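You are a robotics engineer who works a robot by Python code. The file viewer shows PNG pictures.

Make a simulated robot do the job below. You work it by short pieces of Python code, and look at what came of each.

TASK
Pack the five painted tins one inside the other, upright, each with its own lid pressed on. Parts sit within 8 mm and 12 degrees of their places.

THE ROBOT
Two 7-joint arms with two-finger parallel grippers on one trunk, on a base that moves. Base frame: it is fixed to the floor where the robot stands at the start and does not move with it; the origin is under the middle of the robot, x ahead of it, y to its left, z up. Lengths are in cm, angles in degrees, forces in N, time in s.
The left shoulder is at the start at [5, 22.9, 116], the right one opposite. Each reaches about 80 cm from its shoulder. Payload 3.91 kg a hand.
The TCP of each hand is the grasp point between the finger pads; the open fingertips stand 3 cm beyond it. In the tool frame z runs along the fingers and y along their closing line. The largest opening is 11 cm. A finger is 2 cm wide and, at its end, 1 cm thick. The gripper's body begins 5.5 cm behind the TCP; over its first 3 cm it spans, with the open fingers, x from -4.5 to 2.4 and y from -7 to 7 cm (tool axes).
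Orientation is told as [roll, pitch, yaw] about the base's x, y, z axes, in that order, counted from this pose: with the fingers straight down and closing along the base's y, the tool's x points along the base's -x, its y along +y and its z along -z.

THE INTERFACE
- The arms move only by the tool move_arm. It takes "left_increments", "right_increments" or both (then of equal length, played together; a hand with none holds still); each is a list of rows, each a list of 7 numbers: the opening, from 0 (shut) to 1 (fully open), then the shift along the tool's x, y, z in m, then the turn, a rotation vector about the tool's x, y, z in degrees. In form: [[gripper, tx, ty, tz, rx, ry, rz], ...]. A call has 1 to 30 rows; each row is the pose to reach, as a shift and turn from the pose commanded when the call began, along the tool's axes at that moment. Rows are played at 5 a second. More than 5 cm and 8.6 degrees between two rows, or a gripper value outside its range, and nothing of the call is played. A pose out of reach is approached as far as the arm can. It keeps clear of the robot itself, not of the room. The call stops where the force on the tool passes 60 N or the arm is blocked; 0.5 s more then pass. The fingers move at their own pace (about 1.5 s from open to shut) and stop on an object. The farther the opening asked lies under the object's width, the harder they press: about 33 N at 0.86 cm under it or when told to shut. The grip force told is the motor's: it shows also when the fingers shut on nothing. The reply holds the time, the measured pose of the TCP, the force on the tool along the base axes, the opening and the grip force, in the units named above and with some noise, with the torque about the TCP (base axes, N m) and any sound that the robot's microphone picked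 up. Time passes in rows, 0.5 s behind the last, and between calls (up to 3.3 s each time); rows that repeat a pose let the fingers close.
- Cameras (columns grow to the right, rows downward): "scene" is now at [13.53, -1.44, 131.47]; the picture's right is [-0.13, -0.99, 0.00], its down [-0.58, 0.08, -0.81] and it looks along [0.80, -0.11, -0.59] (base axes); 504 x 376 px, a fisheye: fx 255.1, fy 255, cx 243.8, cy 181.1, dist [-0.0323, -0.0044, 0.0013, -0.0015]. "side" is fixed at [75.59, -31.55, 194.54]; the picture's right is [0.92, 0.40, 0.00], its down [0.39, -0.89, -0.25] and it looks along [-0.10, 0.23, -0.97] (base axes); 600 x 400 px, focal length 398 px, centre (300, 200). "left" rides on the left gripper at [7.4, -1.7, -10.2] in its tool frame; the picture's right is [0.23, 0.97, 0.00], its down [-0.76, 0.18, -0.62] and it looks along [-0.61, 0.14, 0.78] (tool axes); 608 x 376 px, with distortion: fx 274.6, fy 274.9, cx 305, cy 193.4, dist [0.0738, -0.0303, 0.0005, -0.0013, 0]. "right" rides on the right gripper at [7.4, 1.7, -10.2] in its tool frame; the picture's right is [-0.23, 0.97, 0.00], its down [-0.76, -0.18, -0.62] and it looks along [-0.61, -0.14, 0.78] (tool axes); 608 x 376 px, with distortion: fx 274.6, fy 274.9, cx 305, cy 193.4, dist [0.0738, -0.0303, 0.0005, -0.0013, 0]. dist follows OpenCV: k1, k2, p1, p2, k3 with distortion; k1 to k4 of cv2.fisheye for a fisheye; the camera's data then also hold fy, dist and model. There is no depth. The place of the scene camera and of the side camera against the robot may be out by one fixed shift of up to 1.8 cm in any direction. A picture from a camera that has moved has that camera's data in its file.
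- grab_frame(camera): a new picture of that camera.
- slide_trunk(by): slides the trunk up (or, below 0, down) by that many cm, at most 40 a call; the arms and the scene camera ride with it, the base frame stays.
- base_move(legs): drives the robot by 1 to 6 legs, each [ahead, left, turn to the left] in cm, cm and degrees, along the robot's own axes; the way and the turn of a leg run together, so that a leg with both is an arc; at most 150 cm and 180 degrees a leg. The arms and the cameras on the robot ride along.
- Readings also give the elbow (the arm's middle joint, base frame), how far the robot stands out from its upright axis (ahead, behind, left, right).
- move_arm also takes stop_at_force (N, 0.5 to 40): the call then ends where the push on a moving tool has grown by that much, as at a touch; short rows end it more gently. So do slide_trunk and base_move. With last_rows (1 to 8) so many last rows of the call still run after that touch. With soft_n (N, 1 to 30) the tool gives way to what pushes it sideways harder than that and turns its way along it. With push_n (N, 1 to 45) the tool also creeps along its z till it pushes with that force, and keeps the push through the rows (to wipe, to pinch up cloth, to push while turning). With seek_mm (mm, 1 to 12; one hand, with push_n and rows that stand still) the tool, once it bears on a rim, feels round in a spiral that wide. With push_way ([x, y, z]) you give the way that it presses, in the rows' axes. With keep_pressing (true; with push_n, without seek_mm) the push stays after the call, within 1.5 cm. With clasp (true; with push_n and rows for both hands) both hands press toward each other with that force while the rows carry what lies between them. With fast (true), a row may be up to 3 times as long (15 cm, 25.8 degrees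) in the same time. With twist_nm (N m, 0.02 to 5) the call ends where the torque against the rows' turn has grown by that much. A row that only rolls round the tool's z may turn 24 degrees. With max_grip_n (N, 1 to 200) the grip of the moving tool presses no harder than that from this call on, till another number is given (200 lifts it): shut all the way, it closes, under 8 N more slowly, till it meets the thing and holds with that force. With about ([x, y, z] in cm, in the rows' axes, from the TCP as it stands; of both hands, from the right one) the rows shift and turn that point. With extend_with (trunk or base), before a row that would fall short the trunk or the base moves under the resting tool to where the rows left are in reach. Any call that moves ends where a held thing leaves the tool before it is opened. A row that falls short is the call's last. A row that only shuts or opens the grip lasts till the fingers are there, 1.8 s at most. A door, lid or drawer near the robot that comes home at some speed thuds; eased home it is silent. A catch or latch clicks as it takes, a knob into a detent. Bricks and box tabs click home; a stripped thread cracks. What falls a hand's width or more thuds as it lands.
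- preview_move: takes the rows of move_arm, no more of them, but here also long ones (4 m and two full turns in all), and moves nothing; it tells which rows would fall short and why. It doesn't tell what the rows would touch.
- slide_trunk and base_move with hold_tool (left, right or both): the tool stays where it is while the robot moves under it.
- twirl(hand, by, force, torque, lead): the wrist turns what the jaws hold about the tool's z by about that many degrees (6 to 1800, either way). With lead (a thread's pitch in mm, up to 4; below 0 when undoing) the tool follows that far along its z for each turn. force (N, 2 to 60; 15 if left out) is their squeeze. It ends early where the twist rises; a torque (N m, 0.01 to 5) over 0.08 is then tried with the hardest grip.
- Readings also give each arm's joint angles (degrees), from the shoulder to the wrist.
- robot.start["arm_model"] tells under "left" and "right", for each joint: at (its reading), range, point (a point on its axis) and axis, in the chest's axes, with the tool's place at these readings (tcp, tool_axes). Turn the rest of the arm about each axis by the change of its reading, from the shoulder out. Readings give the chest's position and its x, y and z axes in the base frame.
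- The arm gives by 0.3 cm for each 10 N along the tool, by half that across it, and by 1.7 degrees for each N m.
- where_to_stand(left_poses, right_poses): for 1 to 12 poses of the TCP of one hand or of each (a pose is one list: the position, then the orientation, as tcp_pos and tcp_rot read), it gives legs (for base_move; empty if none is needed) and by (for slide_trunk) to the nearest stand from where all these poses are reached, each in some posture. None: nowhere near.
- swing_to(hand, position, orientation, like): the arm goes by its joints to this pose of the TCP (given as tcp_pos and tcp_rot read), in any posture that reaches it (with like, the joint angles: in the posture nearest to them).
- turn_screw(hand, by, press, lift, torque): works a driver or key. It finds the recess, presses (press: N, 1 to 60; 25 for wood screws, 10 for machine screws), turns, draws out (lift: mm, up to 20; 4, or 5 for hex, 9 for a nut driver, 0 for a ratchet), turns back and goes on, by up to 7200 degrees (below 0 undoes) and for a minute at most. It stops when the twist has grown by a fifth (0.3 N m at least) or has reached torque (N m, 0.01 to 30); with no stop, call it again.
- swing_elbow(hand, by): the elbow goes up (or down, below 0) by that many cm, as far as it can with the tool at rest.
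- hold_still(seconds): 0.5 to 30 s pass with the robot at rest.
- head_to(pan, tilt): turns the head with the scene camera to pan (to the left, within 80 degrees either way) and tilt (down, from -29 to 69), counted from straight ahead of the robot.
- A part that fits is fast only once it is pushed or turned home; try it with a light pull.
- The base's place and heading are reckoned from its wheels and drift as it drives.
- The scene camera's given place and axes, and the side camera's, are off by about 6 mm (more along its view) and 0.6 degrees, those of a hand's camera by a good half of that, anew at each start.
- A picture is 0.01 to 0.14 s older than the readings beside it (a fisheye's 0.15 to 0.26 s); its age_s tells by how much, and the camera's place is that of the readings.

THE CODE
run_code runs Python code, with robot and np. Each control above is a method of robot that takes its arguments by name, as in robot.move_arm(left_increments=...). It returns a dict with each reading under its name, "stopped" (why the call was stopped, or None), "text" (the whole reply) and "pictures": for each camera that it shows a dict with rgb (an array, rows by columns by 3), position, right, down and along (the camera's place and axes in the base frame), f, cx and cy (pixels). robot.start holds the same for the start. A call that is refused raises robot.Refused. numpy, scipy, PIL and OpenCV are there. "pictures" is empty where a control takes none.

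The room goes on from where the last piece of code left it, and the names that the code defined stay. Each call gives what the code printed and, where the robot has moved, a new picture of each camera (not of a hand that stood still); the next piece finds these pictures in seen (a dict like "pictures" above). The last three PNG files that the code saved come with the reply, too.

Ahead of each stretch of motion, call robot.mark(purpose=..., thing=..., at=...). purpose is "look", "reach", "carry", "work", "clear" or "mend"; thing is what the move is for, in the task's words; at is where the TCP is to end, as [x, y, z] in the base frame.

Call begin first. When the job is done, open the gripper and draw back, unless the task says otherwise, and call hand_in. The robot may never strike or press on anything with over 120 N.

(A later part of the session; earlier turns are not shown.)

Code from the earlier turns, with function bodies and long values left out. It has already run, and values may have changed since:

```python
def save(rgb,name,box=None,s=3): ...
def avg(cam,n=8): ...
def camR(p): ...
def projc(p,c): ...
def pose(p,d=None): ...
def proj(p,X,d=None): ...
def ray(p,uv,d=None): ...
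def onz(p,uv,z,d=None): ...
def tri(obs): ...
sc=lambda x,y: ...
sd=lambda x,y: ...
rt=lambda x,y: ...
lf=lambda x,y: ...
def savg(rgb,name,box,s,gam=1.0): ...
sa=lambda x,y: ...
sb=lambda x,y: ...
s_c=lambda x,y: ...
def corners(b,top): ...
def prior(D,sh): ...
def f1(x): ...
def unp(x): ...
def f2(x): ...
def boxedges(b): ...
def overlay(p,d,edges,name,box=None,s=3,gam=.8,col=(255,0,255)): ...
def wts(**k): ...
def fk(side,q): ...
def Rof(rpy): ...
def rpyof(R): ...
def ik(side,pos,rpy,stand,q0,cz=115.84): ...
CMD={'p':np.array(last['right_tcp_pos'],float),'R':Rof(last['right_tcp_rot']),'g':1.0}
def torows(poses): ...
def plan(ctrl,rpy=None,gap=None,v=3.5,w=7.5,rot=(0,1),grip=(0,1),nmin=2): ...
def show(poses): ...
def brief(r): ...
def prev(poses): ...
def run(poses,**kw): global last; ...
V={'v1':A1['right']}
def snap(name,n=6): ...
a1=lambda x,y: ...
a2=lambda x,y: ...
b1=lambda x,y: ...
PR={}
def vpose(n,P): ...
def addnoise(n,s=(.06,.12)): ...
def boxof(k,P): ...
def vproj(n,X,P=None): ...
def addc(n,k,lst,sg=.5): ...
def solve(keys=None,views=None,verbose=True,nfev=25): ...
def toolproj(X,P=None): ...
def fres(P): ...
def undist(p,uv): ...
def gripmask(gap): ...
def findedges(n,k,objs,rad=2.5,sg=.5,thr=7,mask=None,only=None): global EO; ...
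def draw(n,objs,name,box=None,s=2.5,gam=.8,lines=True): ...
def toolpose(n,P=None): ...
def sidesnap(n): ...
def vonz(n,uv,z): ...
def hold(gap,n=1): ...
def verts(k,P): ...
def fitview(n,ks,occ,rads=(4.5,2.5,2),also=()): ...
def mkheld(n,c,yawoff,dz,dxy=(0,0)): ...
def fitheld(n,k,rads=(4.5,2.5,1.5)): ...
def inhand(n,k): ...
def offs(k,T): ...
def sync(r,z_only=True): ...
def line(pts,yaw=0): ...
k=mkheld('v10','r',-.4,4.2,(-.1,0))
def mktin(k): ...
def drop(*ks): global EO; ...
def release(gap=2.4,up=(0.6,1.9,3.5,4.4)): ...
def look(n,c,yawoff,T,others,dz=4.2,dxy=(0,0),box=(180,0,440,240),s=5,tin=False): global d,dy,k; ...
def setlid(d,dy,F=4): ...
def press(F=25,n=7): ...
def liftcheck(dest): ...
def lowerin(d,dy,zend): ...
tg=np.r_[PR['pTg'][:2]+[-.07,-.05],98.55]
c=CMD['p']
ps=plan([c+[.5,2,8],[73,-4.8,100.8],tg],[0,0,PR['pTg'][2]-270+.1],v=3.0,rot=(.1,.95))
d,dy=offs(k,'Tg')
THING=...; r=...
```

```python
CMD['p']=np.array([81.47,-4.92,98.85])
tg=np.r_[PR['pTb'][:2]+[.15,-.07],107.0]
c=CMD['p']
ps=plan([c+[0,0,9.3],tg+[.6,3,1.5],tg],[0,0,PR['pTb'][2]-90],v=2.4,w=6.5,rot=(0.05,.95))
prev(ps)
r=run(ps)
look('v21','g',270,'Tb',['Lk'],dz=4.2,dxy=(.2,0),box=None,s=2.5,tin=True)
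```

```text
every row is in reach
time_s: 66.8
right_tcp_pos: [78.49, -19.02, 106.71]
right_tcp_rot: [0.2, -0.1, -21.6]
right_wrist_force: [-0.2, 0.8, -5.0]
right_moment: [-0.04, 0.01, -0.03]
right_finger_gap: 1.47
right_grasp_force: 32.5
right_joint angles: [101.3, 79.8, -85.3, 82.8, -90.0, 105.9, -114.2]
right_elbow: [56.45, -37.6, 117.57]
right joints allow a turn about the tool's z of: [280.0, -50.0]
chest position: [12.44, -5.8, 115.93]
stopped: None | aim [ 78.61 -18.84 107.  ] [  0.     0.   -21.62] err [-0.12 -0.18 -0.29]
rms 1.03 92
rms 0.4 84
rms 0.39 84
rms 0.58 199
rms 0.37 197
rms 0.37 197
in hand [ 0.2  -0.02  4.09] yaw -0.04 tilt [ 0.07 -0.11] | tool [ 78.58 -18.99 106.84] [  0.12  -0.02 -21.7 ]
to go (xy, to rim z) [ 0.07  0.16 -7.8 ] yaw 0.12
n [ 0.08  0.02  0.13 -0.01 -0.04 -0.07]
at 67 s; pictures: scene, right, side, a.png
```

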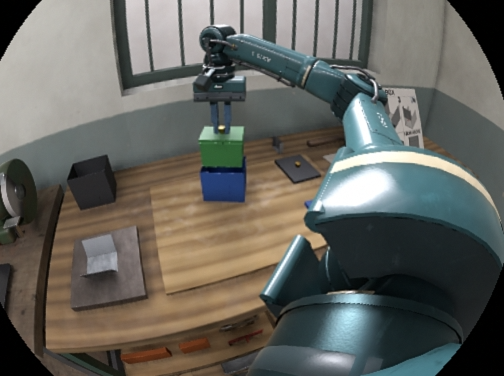

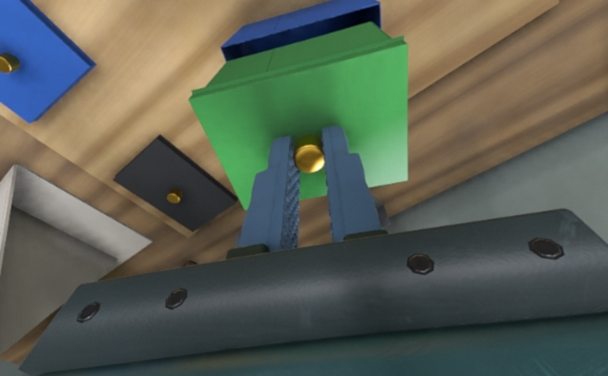

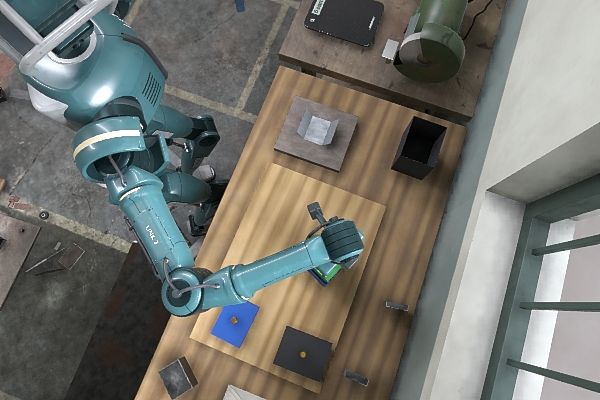

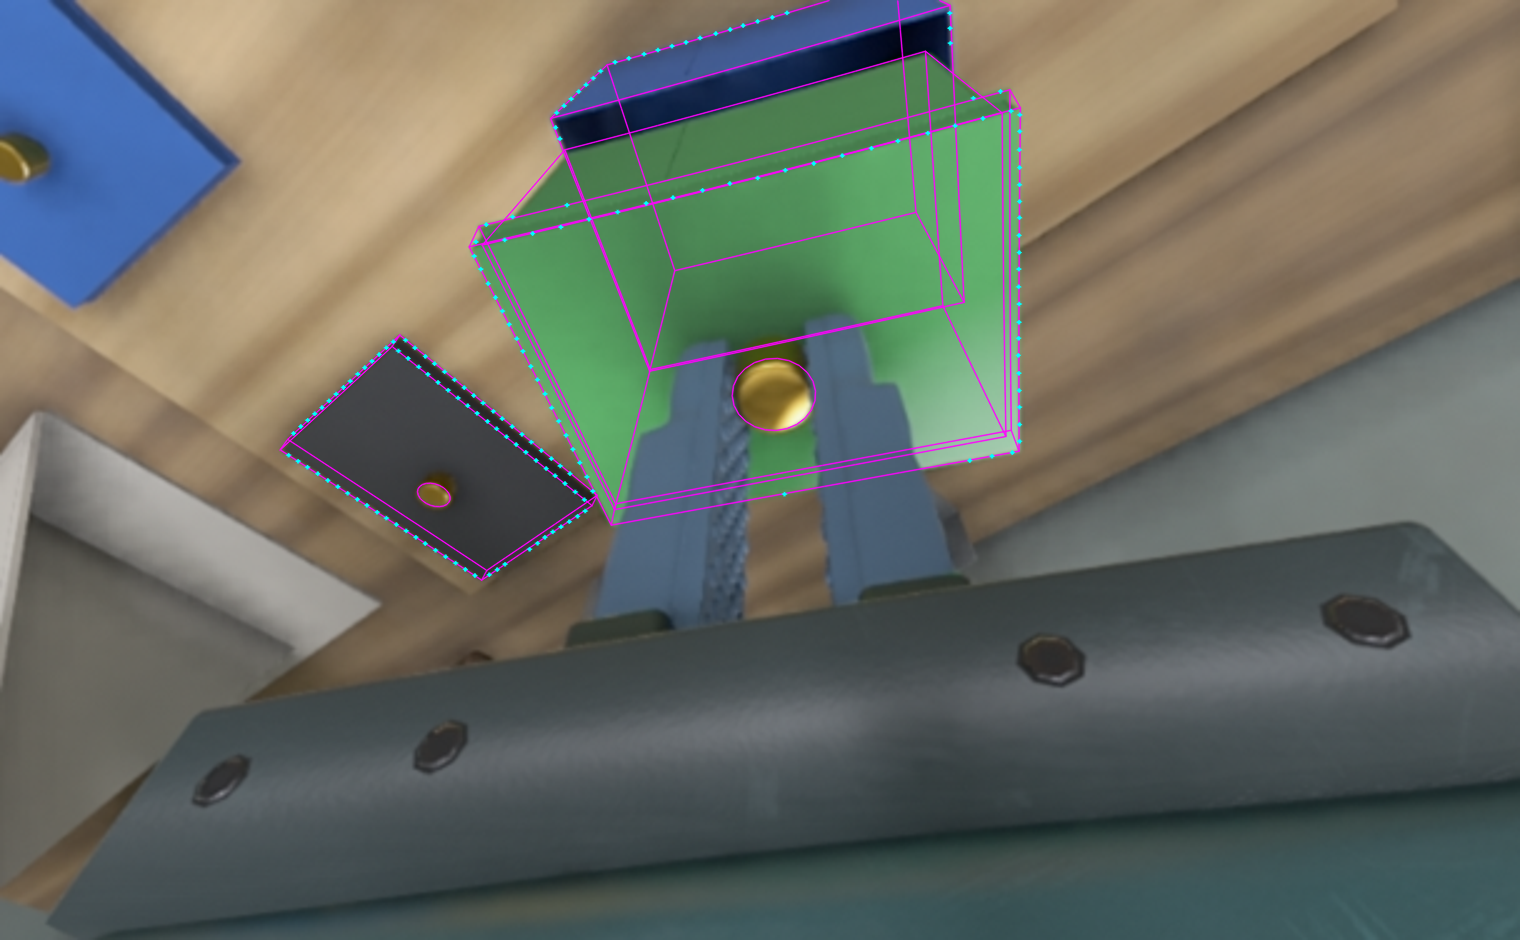

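```python
drop(k)
r=lowerin(d,dy,96.3)
snap('v22',4); addnoise('v22',(.09,.16)); fitview('v22',['Tb','Lk','Lb'],['Tb','Lk','Lb']); inhand('v22','Tb'); draw('v22',['Tb','Lk','Lb'],'a.png',s=2)
```

```text
time_s: 72.1
right_tcp_pos: [78.7, -18.96, 96.31]
right_tcp_rot: [0.1, 0.0, -21.7]
right_wrist_force: [-0.3, -0.2, -4.3]
right_moment: [-0.02, -0.02, -0.01]
right_finger_gap: 1.47
right_grasp_force: 32.9
right_joint angles: [88.9, 81.9, -89.9, 85.5, -90.1, 89.0, -113.7]
right_elbow: [55.85, -38.58, 115.86]
right joints allow a turn about the tool's z of: [280.0, -50.0]
chest position: [12.43, -5.79, 115.92]
stopped in row 15 (right hand): the force on the tool changed by as much as was asked; the commanded pose now lies on the row's line, as far along as the tool got
stopped: stopped in row 15 (right hand): the force on the tool changed by as much as was asked; the commanded pose now lies on the row's line, as far along as the tool got | aim [ 78.68 -18.68  95.95] [  0.    0.  -21.5] err [ 0.02 -0.28  0.36]
rms 0.33 176
rms 0.33 178
rms 0.33 178
in hand [ 0.22 -0.06 10.59] yaw 0.14 tilt None | tool [ 78.7  -18.82  96.39] [  0.09   0.1  -21.76]
at 72 s; pictures: scene, right, side, a.png
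```

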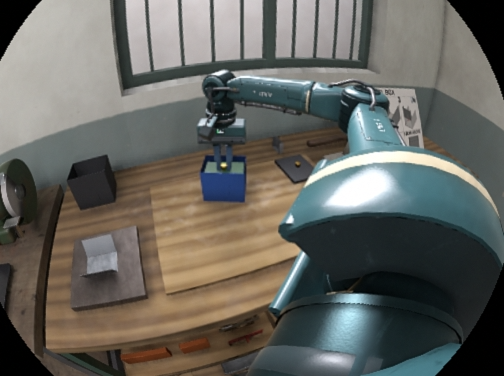

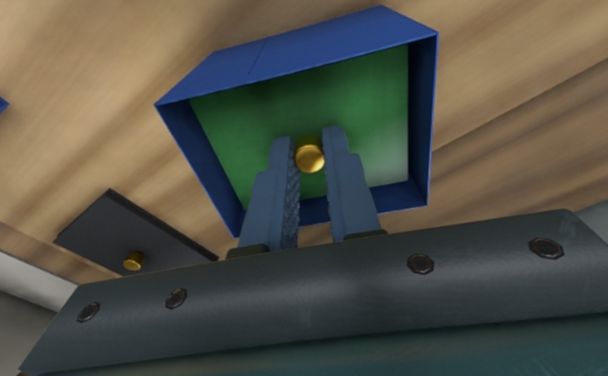

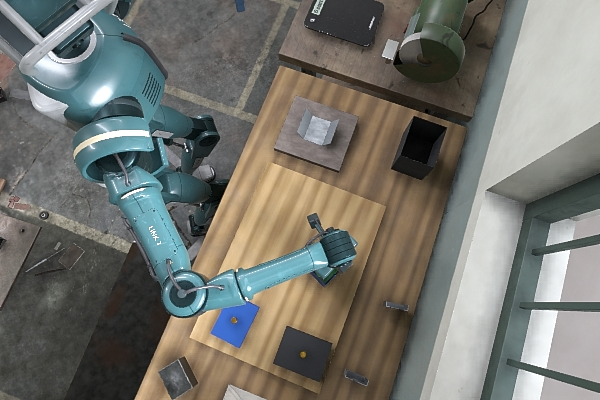

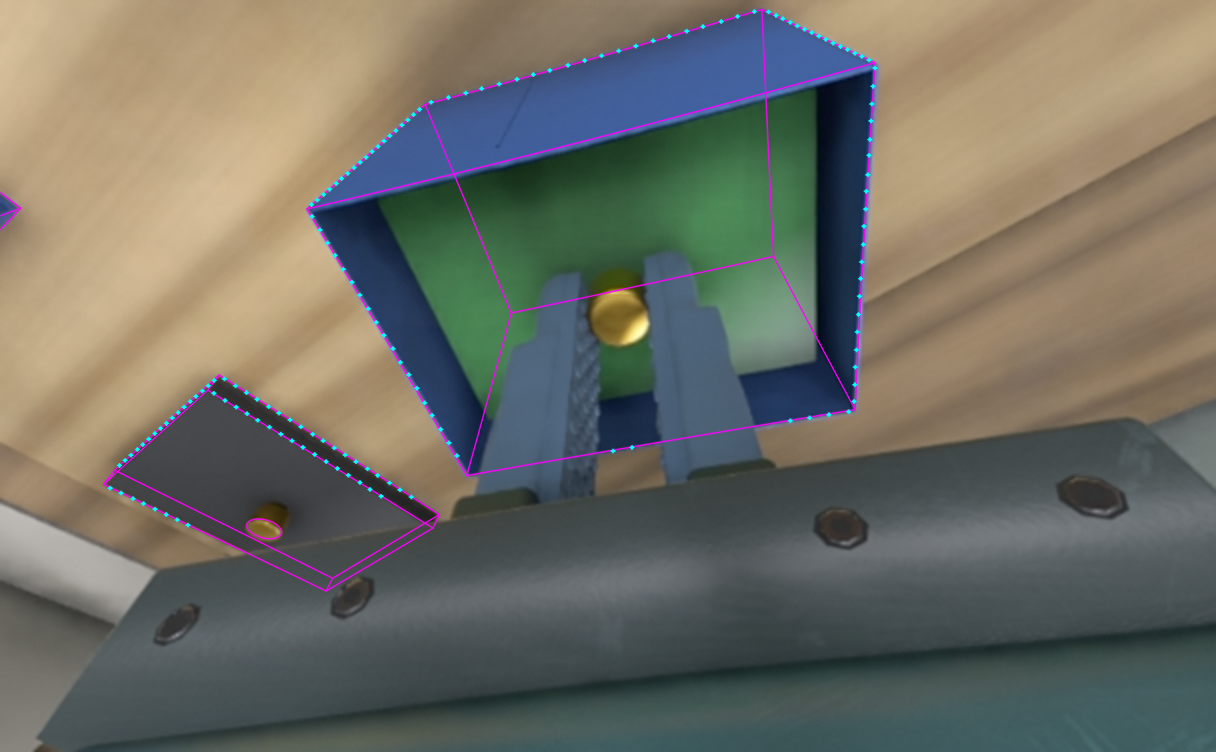

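```python
CMD['p'][:2]=[78.7,-18.85]
r=release(2.8,up=(.8,2.2,3.9,4.9))
CMD['p'][2]=r['right_tcp_pos'][2]
sidesnap('s23'); draw('s23',['Tk','Lk','Lb','Tb'],'a.png',(180,90,480,400),3)
solve(verbose=False)
b=boxof('Tk',PR); print(b)
ax=np.array([np.cos(np.radians(b[2])),np.sin(np.radians(b[2])),0])
gp=np.array([b[0],b[1],b[6]+b[5]-1.3])-ax*(b[3]/2-.06); grot=[0,-40,b[2]-90]; print(gp)
c=CMD['p']
ps=plan([c+[2,10,2],gp+[-3,-1.0,8.5],gp],grot,3.6,v=3.2,rot=(0,.75),grip=(0,.4))
show(ps); prev(ps)
pl=np.array([68.3,-12.6,gp[2]+PR['zb'][0]-PR['zt'][0]])
prev(ps+[(gp+[0,0,3],Rof(grot),0)]+[(gp+(pl-gp)*f+[0,0,3],Rof(grot),0) for f in(.25,.5,.75,1)]+[(pl,Rof(grot),0)])
q=np.array(r['right_joint angles'])
for P_,ro in((gp,grot),(pl,grot),(pl,[0,-40,15]),([68,-6.5,111],[0,0,2])):
    q,e,Pj=ik('right',P_,ro,(12.4,-5.8,41.1),q); print(q.round(0),round(e,2),'elbow',Pj[3].round(0),np.linalg.norm(Pj[5]-Pj[1]).round(1))
```

```text
time_s: 73.7
right_tcp_pos: [78.63, -18.9, 101.18]
right_tcp_rot: [0.2, 0.0, -21.7]
right_wrist_force: [0.5, 0.7, 0.0]
right_moment: [-0.01, 0.02, -0.03]
right_finger_gap: 2.84
right_grasp_force: 0.0
right_joint angles: [92.9, 81.5, -85.8, 85.1, -90.2, 97.0, -113.6]
right_elbow: [55.97, -38.44, 116.42]
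right joints allow a turn about the tool's z of: [280.0, -50.0]
chest position: [12.36, -5.85, 115.95]
stopped: None | aim [ 78.7  -18.85 101.21] [  0.    0.  -21.5] err [-0.07 -0.05 -0.03]
rms 0.44 3962
[89.57 19.37 92.31 12.09  9.35 11.02 84.99]
[89.81 13.39 94.71]
[ 78.77 -18.51 101.25] [  0.2   -0.95 -20.96] 2.92
[ 78.98 -17.48 101.44] [  0.73  -3.81 -19.33] 3.04
[ 79.34 -15.77 101.75] [  1.29  -7.48 -17.28] 3.15
[ 79.87 -13.36 102.12] [  1.73 -11.18 -15.24] 3.27
[ 80.54 -10.46 102.5 ] [  2.04 -14.88 -13.2 ] 3.39
[ 81.25  -7.54 102.79] [  2.21 -18.59 -11.14] 3.51
[ 82.    -4.62 103.  ] [  2.25 -22.31  -9.05] 3.6
[ 82.78  -1.7  103.14] [  2.13 -26.02  -6.89] 3.6
[ 83.59   1.21 103.19] [  1.85 -29.73  -4.65] 3.6
[ 84.46   4.1  103.09] [  1.39 -33.43  -2.3 ] 3.6
[ 85.44   6.91 102.55] [  0.72 -37.08   0.18] 3.6
[ 86.54   9.48 101.42] [  0.14 -39.46   1.91] 3.6
[87.72 11.53 99.59] [  0.   -40.     2.31] 3.6
[88.68 12.67 97.61] [  0.   -40.     2.31] 3.6
[89.32 13.16 96.03] [  0.   -40.     2.31] 3.6
[89.69 13.34 95.05] [  0.   -40.     2.31] 3.6
[89.81 13.39 94.71] [  0.   -40.     2.31] 3.6
every row is in reach
every row is in reach
[  86.   30.  -97.   49. -124.   63. -110.] 0.0 elbow [ 61. -12. 114.] 57.1
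[  70.   92.  -84.  136. -141.   79.  -88.] 0.0 elbow [ 52. -42. 116.] 26.4
[  57.   98.  -73.  137. -139.   64.  -99.] 0.0 elbow [ 50. -44. 118.] 26.2
[  94.   69.  -69.  102.  -83.  114. -106.] 0.0 elbow [ 59. -33. 118.] 41.6
at 74 s; pictures: scene, right, side, a.png
```

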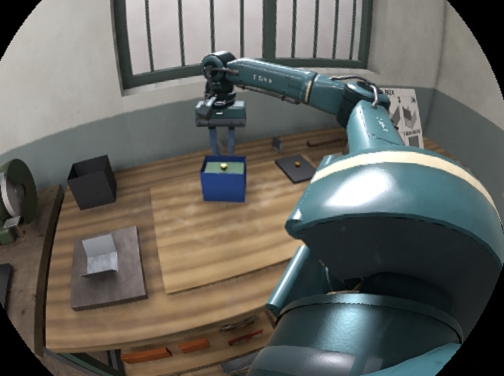

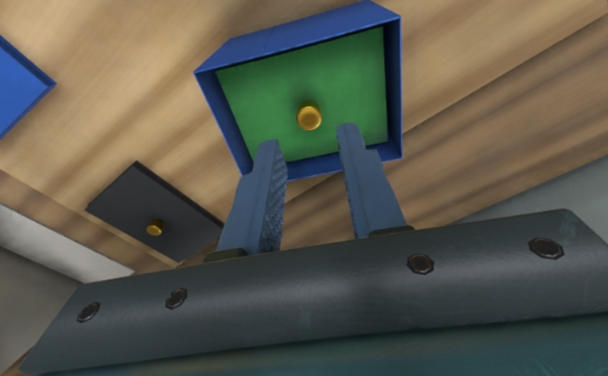

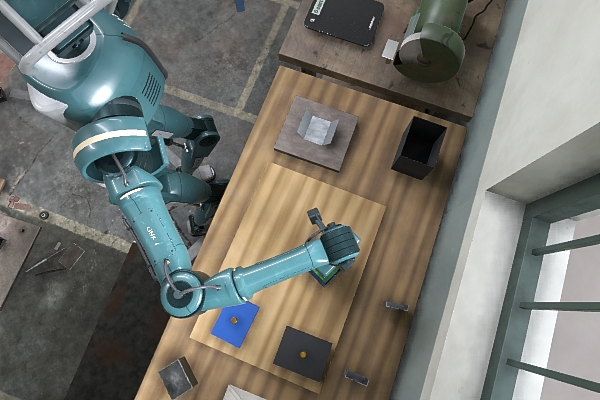

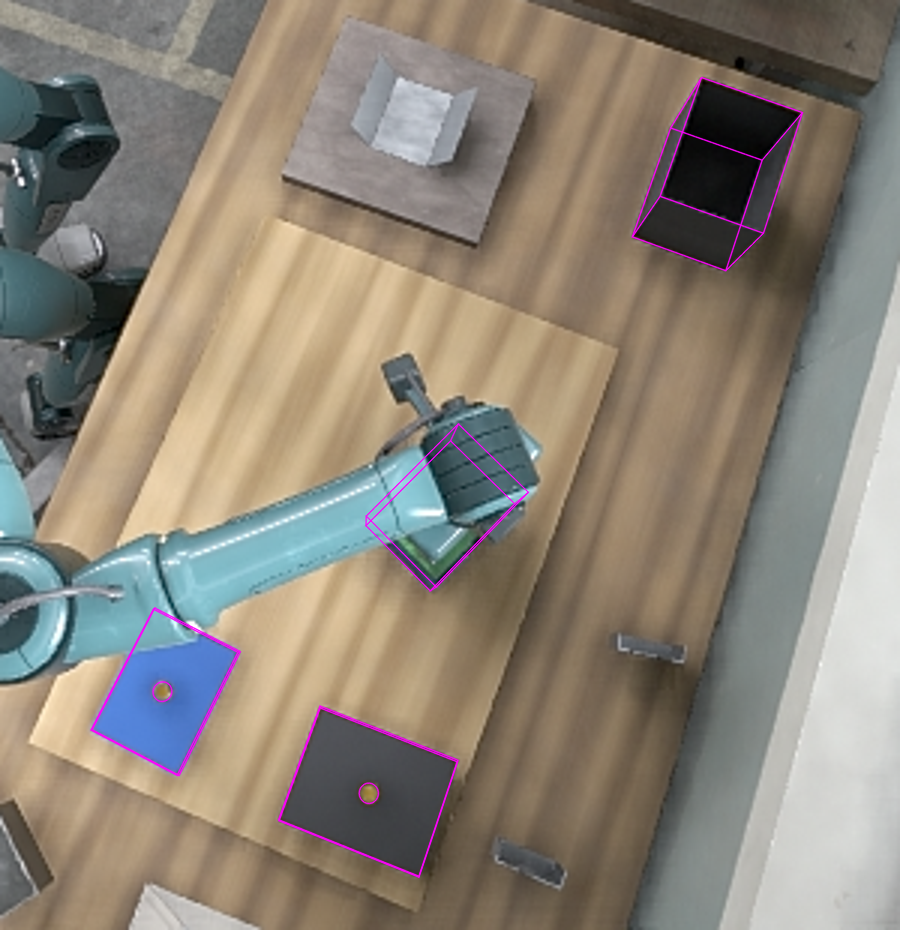

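```python
prev([(np.array([78.5,-18.8,111]),Rof([0,0,-20]),0),(np.array([69.5,-5.3,111.5]),Rof([0,0,2]),0),(np.array([69.5,-5.3,98.4]),Rof([0,0,2]),0)])
THING='black tin'
robot.mark(purpose='reach',thing=THING,at=gp.tolist())
c=CMD['p']
ps=plan([c+[2,10,2],gp+[-3,-.1,9],gp+[-1.2,-.05,3.5],gp],grot,3.8,v=3.2,rot=(0,.7),grip=(0,.4))
show(ps[-8:])
r=run(ps)
snap('v24',4); addnoise('v24',(.09,.16)); draw('v24',['Tk'],'a.png',s=2,gam=.55)
```

```text
every row is in reach
[ 85.08   6.84 103.4 ] [  0.62 -37.5    0.48] 3.8
[ 85.99   9.73 103.11] [  0.1  -39.65   2.05] 3.8
[ 87.04  12.44 102.26] [  0.   -40.     2.31] 3.8
[88.08 13.32 99.84] [  0.   -40.     2.31] 3.8
[88.83 13.35 97.59] [  0.   -40.     2.31] 3.8
[89.37 13.37 95.99] [  0.   -40.     2.31] 3.8
[89.7  13.38 95.03] [  0.   -40.     2.31] 3.8
[89.81 13.39 94.71] [  0.   -40.     2.31] 3.8
time_s: 77.6
right_tcp_pos: [89.61, 13.49, 94.83]
right_tcp_rot: [0.1, -40.0, 2.4]
right_wrist_force: [-0.2, 1.3, -0.5]
right_moment: [-0.03, 0.02, -0.02]
right_finger_gap: 3.76
right_grasp_force: 0.0
right_joint angles: [84.3, 29.8, -92.6, 48.9, -127.4, 64.1, -110.9]
right_elbow: [61.14, -11.82, 113.2]
right joints allow a turn about the tool's z of: [300.0, -60.0]
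chest position: [12.28, -5.88, 116.09]
stopped: None | aim [89.81 13.39 94.71] [  0.   -40.     2.31] err [-0.2   0.1   0.12]
at 78 s; pictures: scene, right, side, a.png
```

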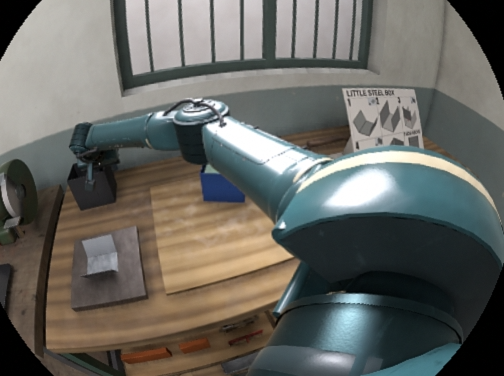

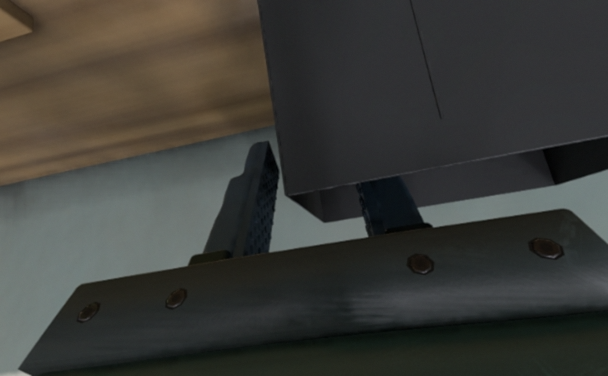

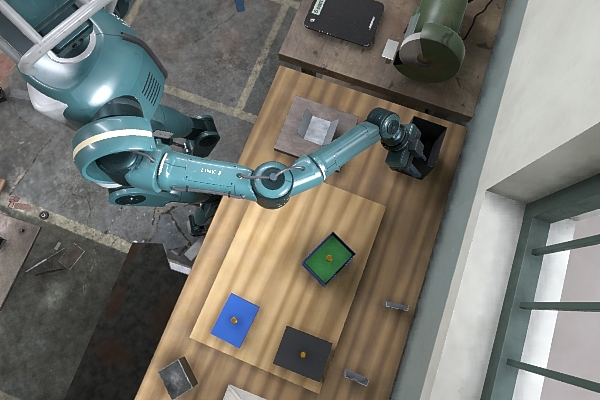

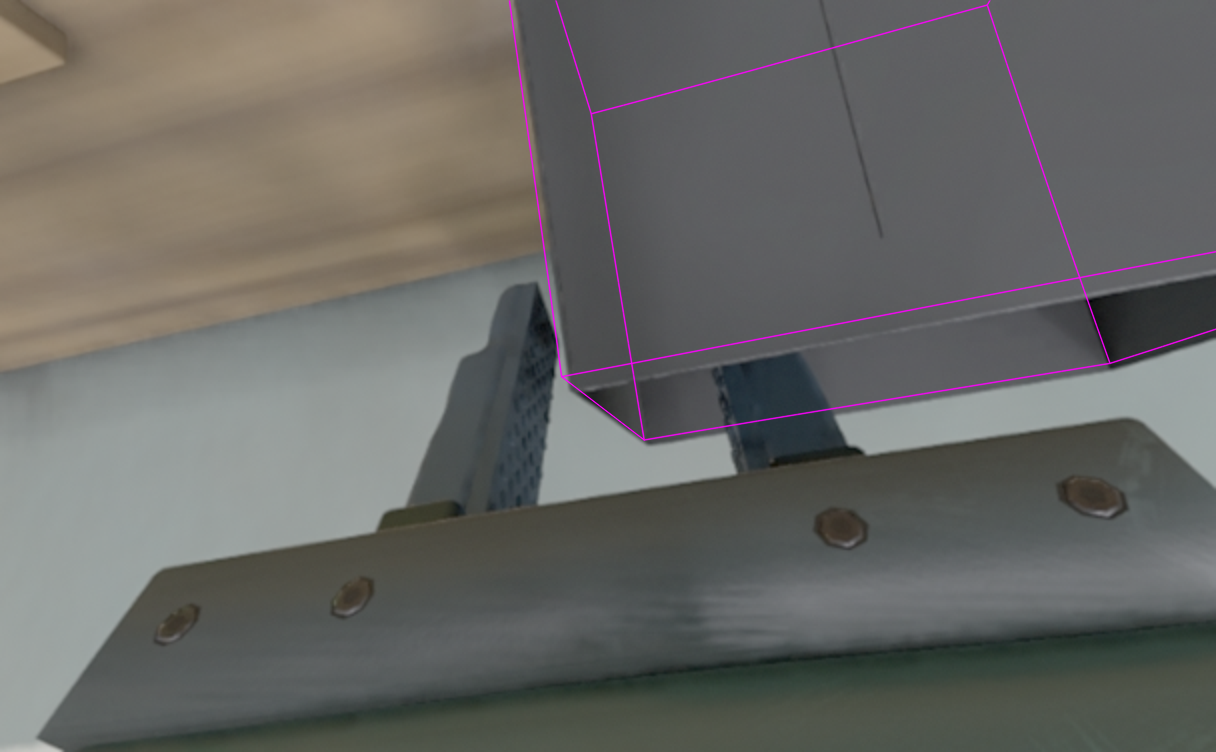

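```python
r=run(hold(0)); snap('v25',3)
pl=np.array([69.75,-11.3,gp[2]+PR['zb'][0]-PR['zt'][0]])
robot.mark(purpose='carry',thing=THING,at=pl.tolist())
r=run(line([[0,0,.4],[-.1,-.1,1.2],[-.4,-.3,2.2],[-.9,-.7,3.0]]),stop_at_force=15)
snap('v26',3)
savg(np.concatenate([V['v25']['rgb'][:260,150:],V['v26']['rgb'][:260,150:]],0),'a.png',(0,0,458,520),2,.55)
```

```text
time_s: 78.6
right_tcp_pos: [89.61, 13.47, 94.82]
right_tcp_rot: [0.1, -40.0, 2.4]
right_wrist_force: [1.4, 0.2, -0.1]
right_mean force: [0.06, -0.09, 0.05]
right_moment: [-0.04, -0.11, -0.02]
right_finger_gap: 0.07
right_grasp_force: 32.8
right_joint angles: [84.3, 29.8, -92.6, 48.9, -127.4, 64.1, -110.9]
right_elbow: [61.14, -11.82, 113.2]
right joints allow a turn about the tool's z of: [300.0, -60.0]
chest position: [12.28, -5.89, 116.09]
stopped: None | aim [89.81 13.39 94.71] [  0.   -40.     2.31] err [-0.2   0.08  0.11]
time_s: 80.6
right_tcp_pos: [88.84, 12.57, 97.78]
right_tcp_rot: [0.4, -40.3, 2.2]
right_wrist_force: [-0.5, 0.2, -3.5]
right_moment: [-0.24, -0.02, 0.01]
right_finger_gap: 0.07
right_grasp_force: 33.6
right_joint angles: [87.2, 33.9, -92.4, 56.8, -127.4, 68.3, -109.4]
right_elbow: [61.53, -13.87, 114.68]
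right joints allow a turn about the tool's z of: [300.0, -60.0]
chest position: [12.32, -5.87, 116.08]
stopped: None | aim [88.91 12.69 97.71] [  0.   -40.     2.31] err [-0.07 -0.12  0.07]
at 81 s; pictures: scene, right, side, a.png
```

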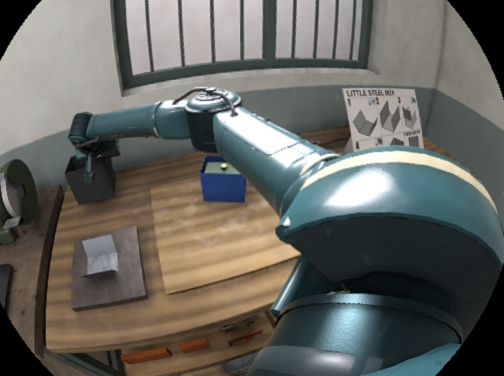

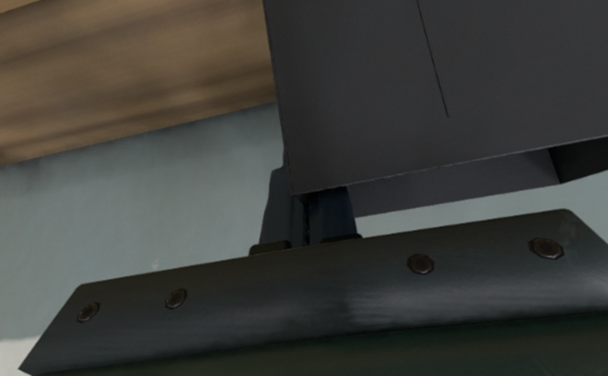

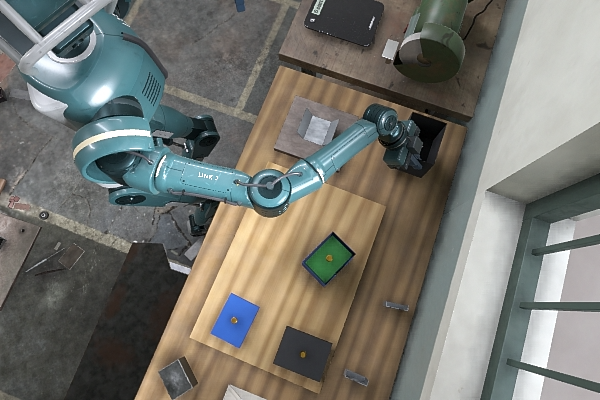

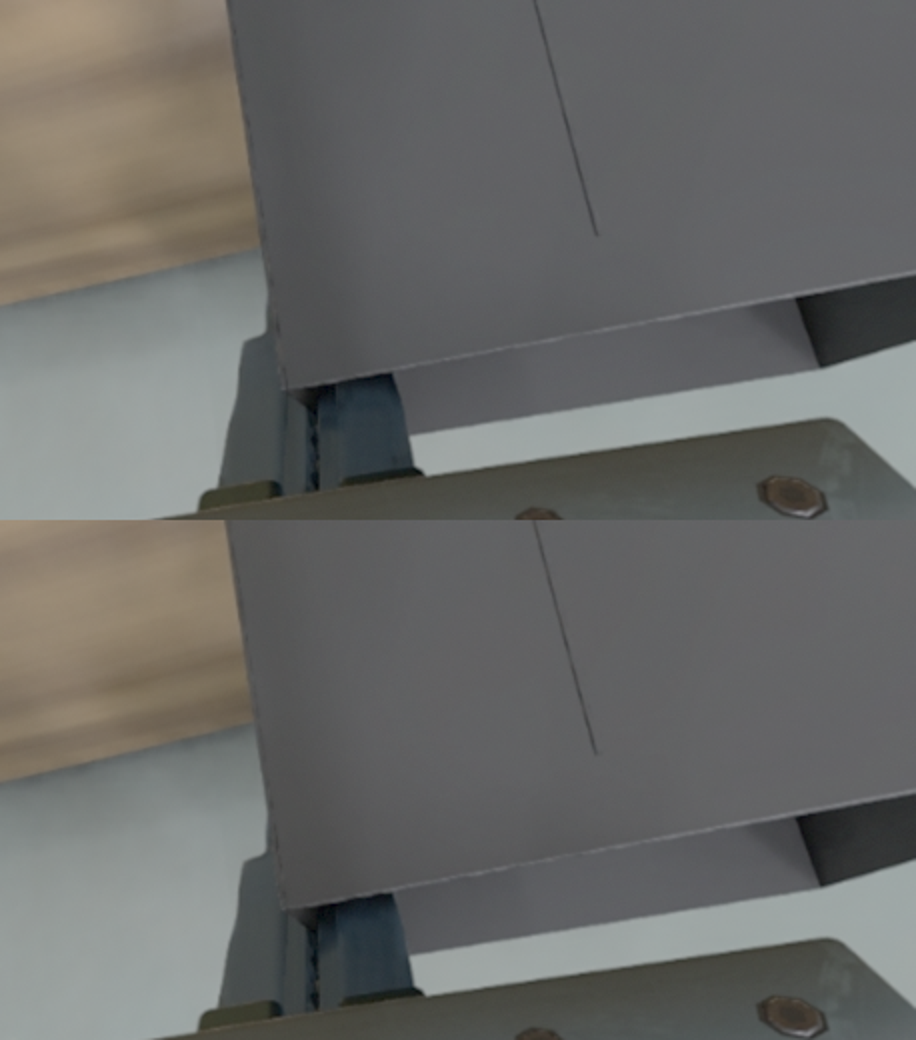

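```python
c=CMD['p']
ps=plan([[79,1,98.8],pl+[.3,1.5,3.0],pl+[0,0,.9]],v=2.8)
r=run(ps)
r=run(line([[0,0,-z] for z in(.35,.65,.9,1.1,1.3)]),stop_at_force=5); sync(r)
snap('v27',3)
```

```text
time_s: 84.1
right_tcp_pos: [69.63, -11.3, 96.45]
right_tcp_rot: [0.1, -40.0, 2.3]
right_wrist_force: [-0.6, 0.4, -3.6]
right_moment: [-0.22, -0.03, -0.01]
right_finger_gap: 0.07
right_grasp_force: 33.0
right_joint angles: [82.8, 88.5, -94.2, 133.0, -138.4, 79.7, -89.4]
right_elbow: [53.62, -41.03, 115.79]
right joints allow a turn about the tool's z of: [260.0, -80.0]
chest position: [12.3, -5.89, 116.08]
stopped: None | aim [ 69.75 -11.3   96.48] [  0.   -40.     2.31] err [-0.12  0.   -0.03]
time_s: 85.6
right_tcp_pos: [69.61, -11.36, 95.71]
right_tcp_rot: [0.2, -40.0, 2.3]
right_wrist_force: [-0.2, 0.3, -2.4]
right_moment: [-0.17, -0.04, -0.04]
right_finger_gap: 0.07
right_grasp_force: 32.7
right_joint angles: [81.7, 88.4, -94.7, 132.9, -139.6, 78.9, -88.5]
right_elbow: [53.61, -40.99, 115.71]
right joints allow a turn about the tool's z of: [260.0, -80.0]
chest position: [12.29, -5.88, 116.08]
stopped in row 5 (right hand): the force on the tool changed by as much as was asked; the commanded pose now lies on the row's line, as far along as the tool got
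stopped: stopped in row 5 (right hand): the force on the tool changed by as much as was asked; the commanded pose now lies on the row's line, as far along as the tool got | aim [ 69.75 -11.3   95.18] [  0.   -40.     2.31] err [-0.14 -0.06  0.53]
at 86 s; pictures: scene, right, side
```

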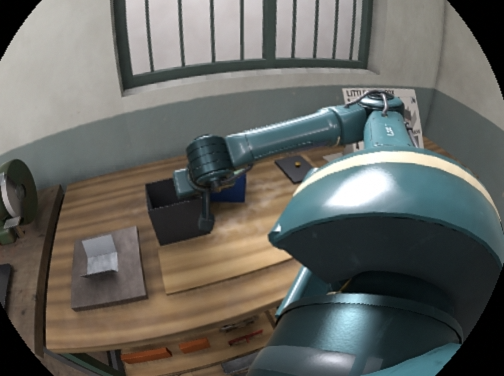

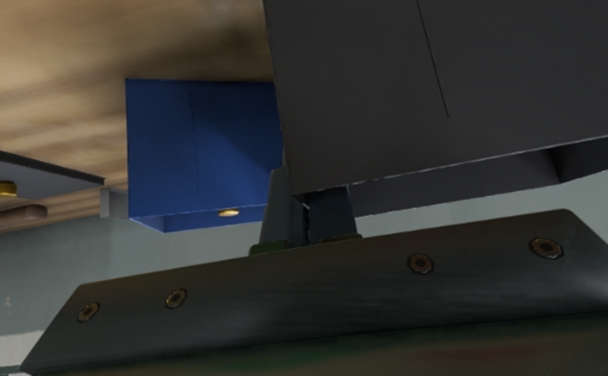

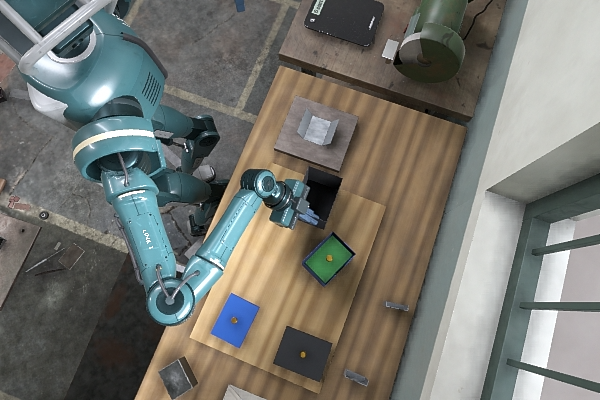

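```python
c=CMD['p'].copy(); robot.mark(purpose='clear',thing=THING,at=(c+[-2.6,0,5.8]).tolist())
r=run(hold(2.4)+[(c+np.array(q),CMD['R'].copy(),2.4/11) for q in([-.3,0,.7],[-.9,0,2.1],[-1.7,-.05,3.8],[-2.3,-.1,5.2],[-2.6,-.1,5.8])])
sidesnap('s28'); snap('v28',4); addnoise('v28',(.09,.16))
PR['pTk2']=np.array([69.55,-5.35,92.3])
for rad in(3,2):
    findedges('v28','Tk2',['Tk2'],rad=rad+3); findedges('v28','Tb',['Tk2','Tb'],rad=rad+1); solve(['pTk2','nv28'],['v28'],verbose=False)
print(PR['pTk2'],PR['pLb'])
draw('v28',['Tk2','Tb'],'a.png',s=2,gam=.6)
tg=np.r_[PR['pLb'][:2],89.9]; c=CMD['p']
ps=plan([c+[-3,-8,1],tg+[0,1,8],tg],[0,0,PR['pLb'][2]-90],3.2,v=3.2,rot=(0,.75),grip=(0,.4))
prev(ps)
```

```text
time_s: 87.7
right_tcp_pos: [67.09, -11.44, 101.42]
right_tcp_rot: [0.2, -39.9, 2.4]
right_wrist_force: [0.7, -0.5, 0.4]
right_moment: [0.01, -0.02, 0.0]
right_finger_gap: 2.35
right_grasp_force: 0.1
right_joint angles: [87.0, 90.4, -87.2, 139.4, -130.1, 88.2, -91.6]
right_elbow: [52.92, -42.1, 116.32]
right joints allow a turn about the tool's z of: [260.0, -80.0]
chest position: [12.28, -5.89, 116.09]
stopped: None | aim [ 67.15 -11.4  101.51] [  0.   -40.     2.31] err [-0.06 -0.04 -0.09]
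rms 0.56 138
rms 0.6 147
[69.56 -5.21 93.53] [ 62.51 -42.25  87.66]
every row is in reach
at 88 s; pictures: scene, right, side, a.png
```

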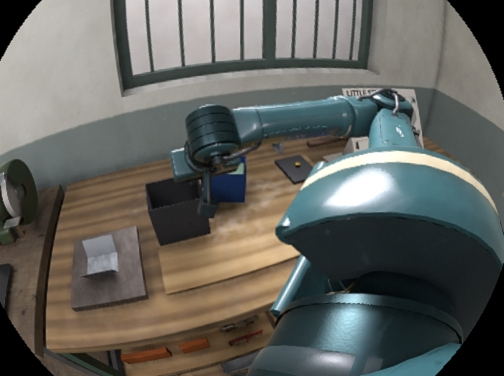

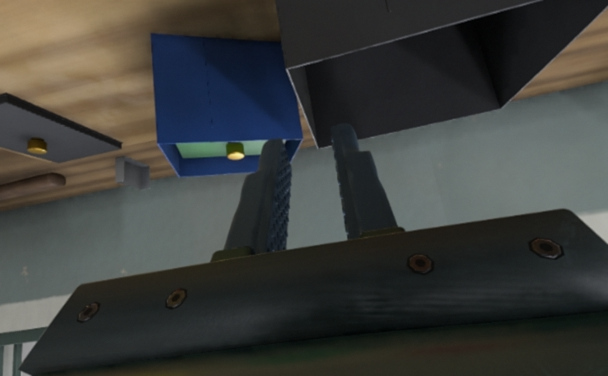

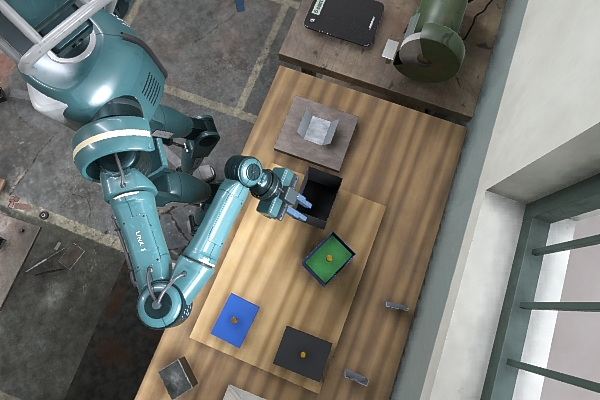

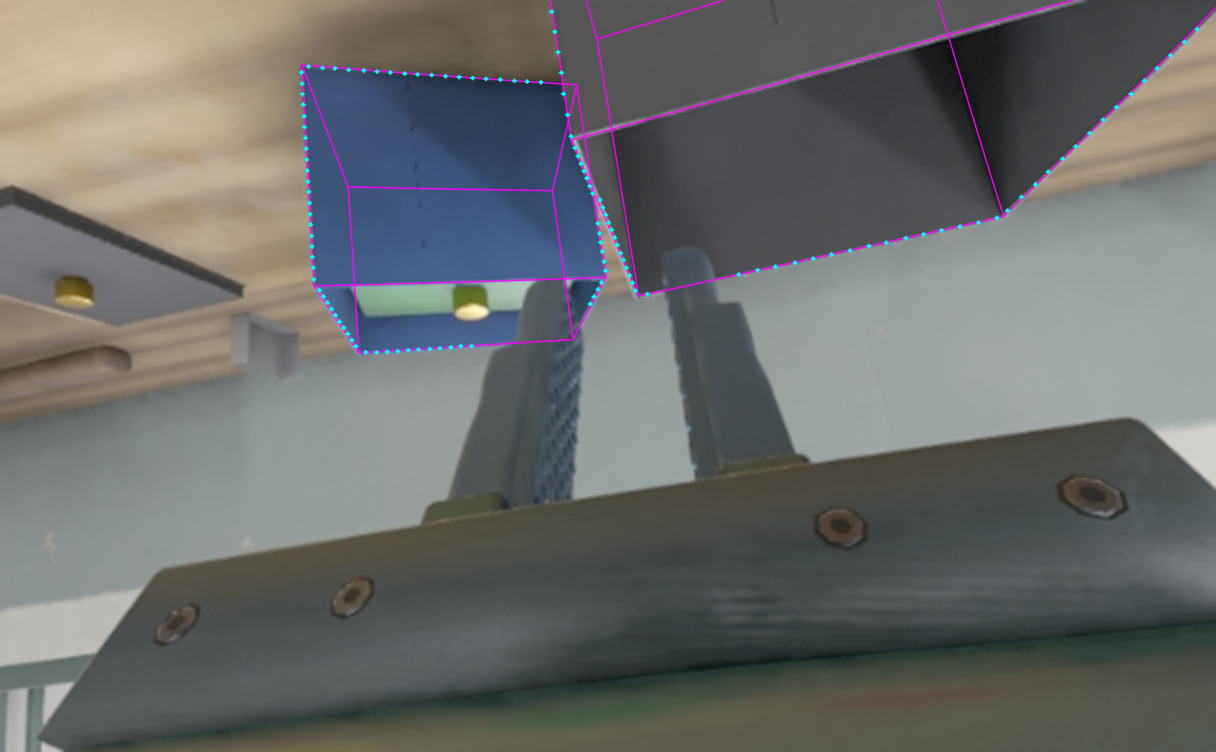

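```python
THING='blue lid'; robot.mark(purpose='reach',thing=THING,at=tg.tolist())
r=run(ps)
p=snap('v29'); addnoise('v29',(.09,.16)); fitview('v29',['Lb','Lk','Tb'],['Lb','Lk','Tb']); inhand('v29','Lb')
sidesnap('s29'); V['c29']=avg('scene',2); V['c29']['cam']='scene'; addnoise('c29',(.1,.2))
for it in range(2):
    for kk in('Tk2','Tb'):
        findedges('s29',kk,['Tk2','Tb'],rad=2,sg=.8); findedges('c29',kk,['Tk2','Tb'],rad=2,sg=.8); findedges('v28',kk,['Tk2','Tb'],rad=2.5)
    solve(verbose=False)
for a in('Dright','zb','pTb','sTb','pTk2','sTk','sLb','sLk','pLk'): print(a,PR[a])
inhand('v29','Lb')
draw('v29',['Lb','Lk','Tb','Tk2'],'a.png',s=2); draw('s29',['Tk2','Tb'],'b.png',(270,150,390,300),6,.6)
```

```text
time_s: 91.3
right_tcp_pos: [62.43, -42.07, 89.85]
right_tcp_rot: [0.2, 0.1, -2.1]
right_wrist_force: [-0.5, 0.8, 4.9]
right_moment: [-0.07, 0.04, 0.01]
right_finger_gap: 3.12
right_grasp_force: 0.0
right_joint angles: [90.5, 128.7, -103.7, 107.6, -94.2, 77.3, -157.3]
right_elbow: [34.42, -50.53, 115.71]
right joints allow a turn about the tool's z of: [330.0, -10.0]
chest position: [12.25, -5.74, 116.04]
stopped: None | aim [ 62.51 -42.25  89.9 ] [-0.    0.   -2.34] err [-0.08  0.18 -0.05]
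rms 0.44 103
rms 0.45 102
rms 0.45 102
in hand [-0.08 -0.13  4.07] yaw -0.05 tilt None | tool [ 62.44 -42.13  89.93] [ 0.13  0.23 -2.3 ]
rms 0.44 4365
rms 0.44 4365
Dright [-0.22  0.07  0.66 -0.02 -0.21  0.14]
zb [85.97]
pTb [ 78.46 -18.76  68.39]
sTb [10.86  8.07  9.13]
pTk2 [69.48 -5.21 93.19]
sTk [12.11  9.35 11.15]
sLb [11.17  8.38]
sLk [12.48  9.66]
pLk [ 81.83 -42.67   3.12]
in hand [-0.09 -0.12  3.97] yaw -0.01 tilt None | tool [ 62.42 -42.14  89.94] [ 0.16  0.08 -2.29]
at 91 s; pictures: scene, right, side, a.png, b.png
```

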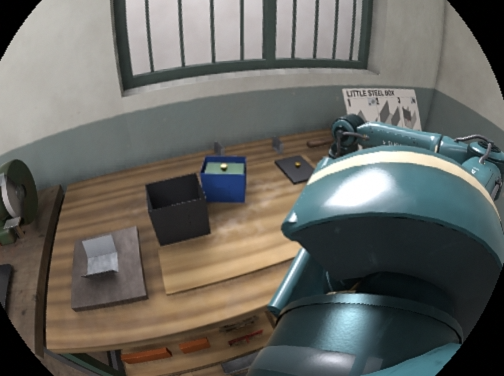

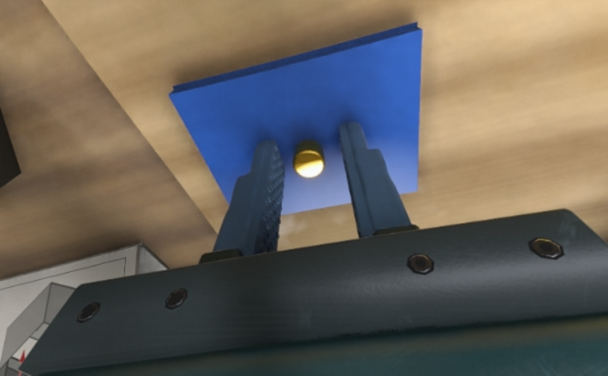

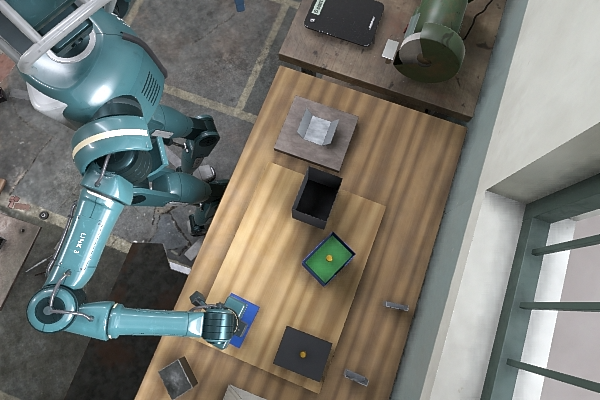

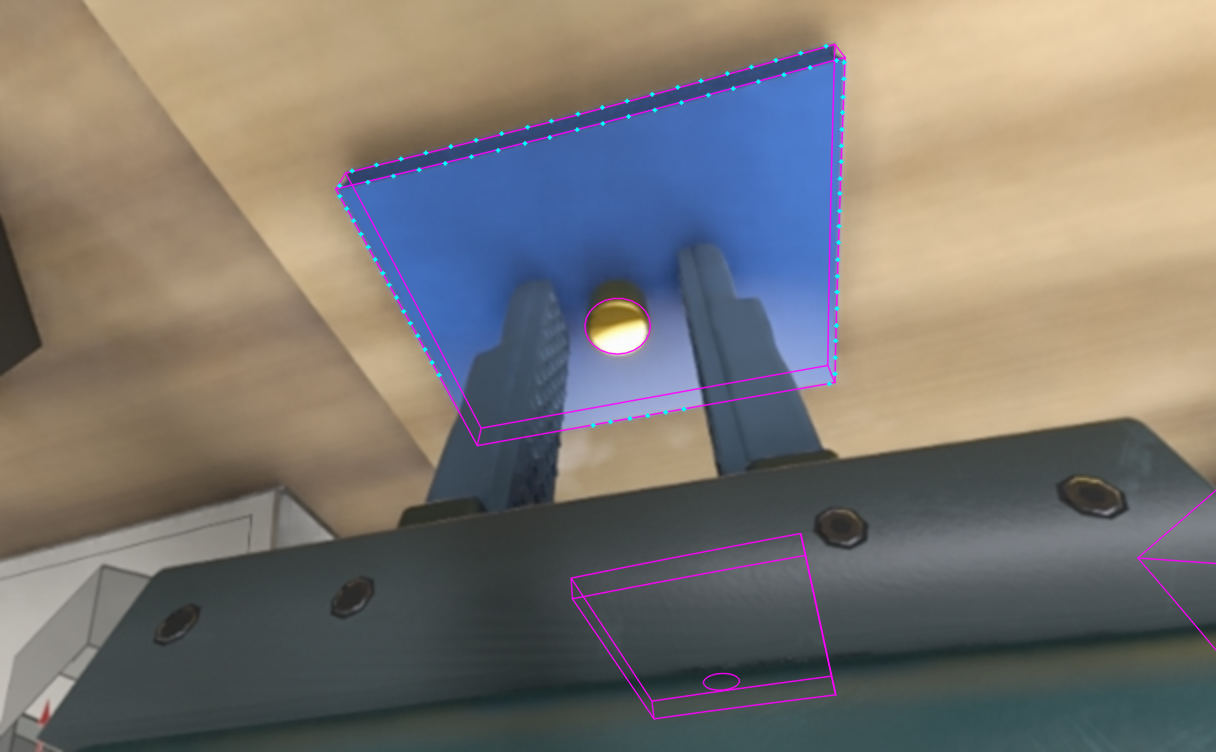

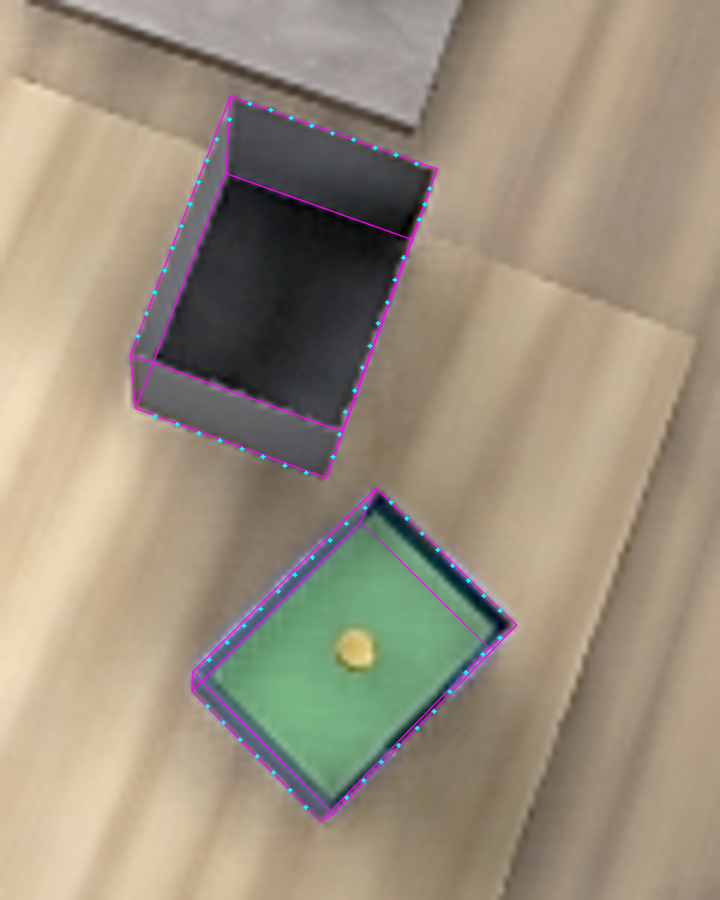

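```python
r=run(hold(0))
assert 1.1<r['right_finger_gap']<1.7
tg=np.r_[PR['pTb'][:2]+[-.05,.03],100.7]
robot.mark(purpose='carry',thing=THING,at=(tg-[0,0,2.3]).tolist())
c=CMD['p']
ps=plan([c+[1,1,10],tg+[-4,-7,2.0],tg],[0,0,PR['pTb'][2]-90],v=3.0,rot=(.1,.9))
r=run(ps)
look('v30','b',90,'Tb',['Lk','Tk2'],dz=4.0,dxy=(-.09,0),box=None,s=2.5)
```

```text
time_s: 92.0
right_tcp_pos: [62.37, -42.26, 89.92]
right_tcp_rot: [0.1, 0.1, -2.1]
right_wrist_force: [-0.9, -1.1, 7.7]
right_mean force: [-0.72, -0.76, 6.09]
right_moment: [-0.08, 0.0, -0.03]
right_finger_gap: 1.47
right_grasp_force: 33.3
right_joint angles: [90.4, 128.8, -103.7, 107.7, -94.3, 77.3, -157.4]
right_elbow: [34.35, -50.66, 115.46]
right joints allow a turn about the tool's z of: [330.0, -10.0]
chest position: [12.25, -5.76, 116.03]
stopped: None | aim [ 62.51 -42.25  89.9 ] [-0.    0.   -2.34] err [-0.14 -0.01  0.02]
time_s: 95.5
right_tcp_pos: [78.42, -18.75, 100.69]
right_tcp_rot: [-0.1, 0.1, -21.7]
right_wrist_force: [-0.1, -0.3, -0.3]
right_moment: [-0.02, -0.01, -0.02]
right_finger_gap: 1.47
right_grasp_force: 33.3
right_joint angles: [83.9, 81.6, -76.6, 85.9, -91.3, 97.3, -113.1]
right_elbow: [56.11, -38.6, 116.04]
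right joints allow a turn about the tool's z of: [280.0, -60.0]
chest position: [12.32, -5.77, 116.07]
stopped: None | aim [ 78.41 -18.73 100.7 ] [  0.     0.   -21.61] err [ 0.01 -0.02 -0.01]
rms 0.49 100
rms 0.43 99
rms 0.39 97
rms 0.47 215
rms 0.44 214
rms 0.29 213
in hand [-0.1  -0.02  3.97] yaw -0.45 tilt [0.09 0.09] | tool [ 78.34 -18.66 100.64] [ -0.01   0.14 -21.75]
to go (xy, to rim z) [ 0.04 -0.05 -1.56] yaw 0.59
n [-0.    0.04  0.03 -0.05 -0.01 -0.02]
at 96 s; pictures: scene, right, side, a.png
```

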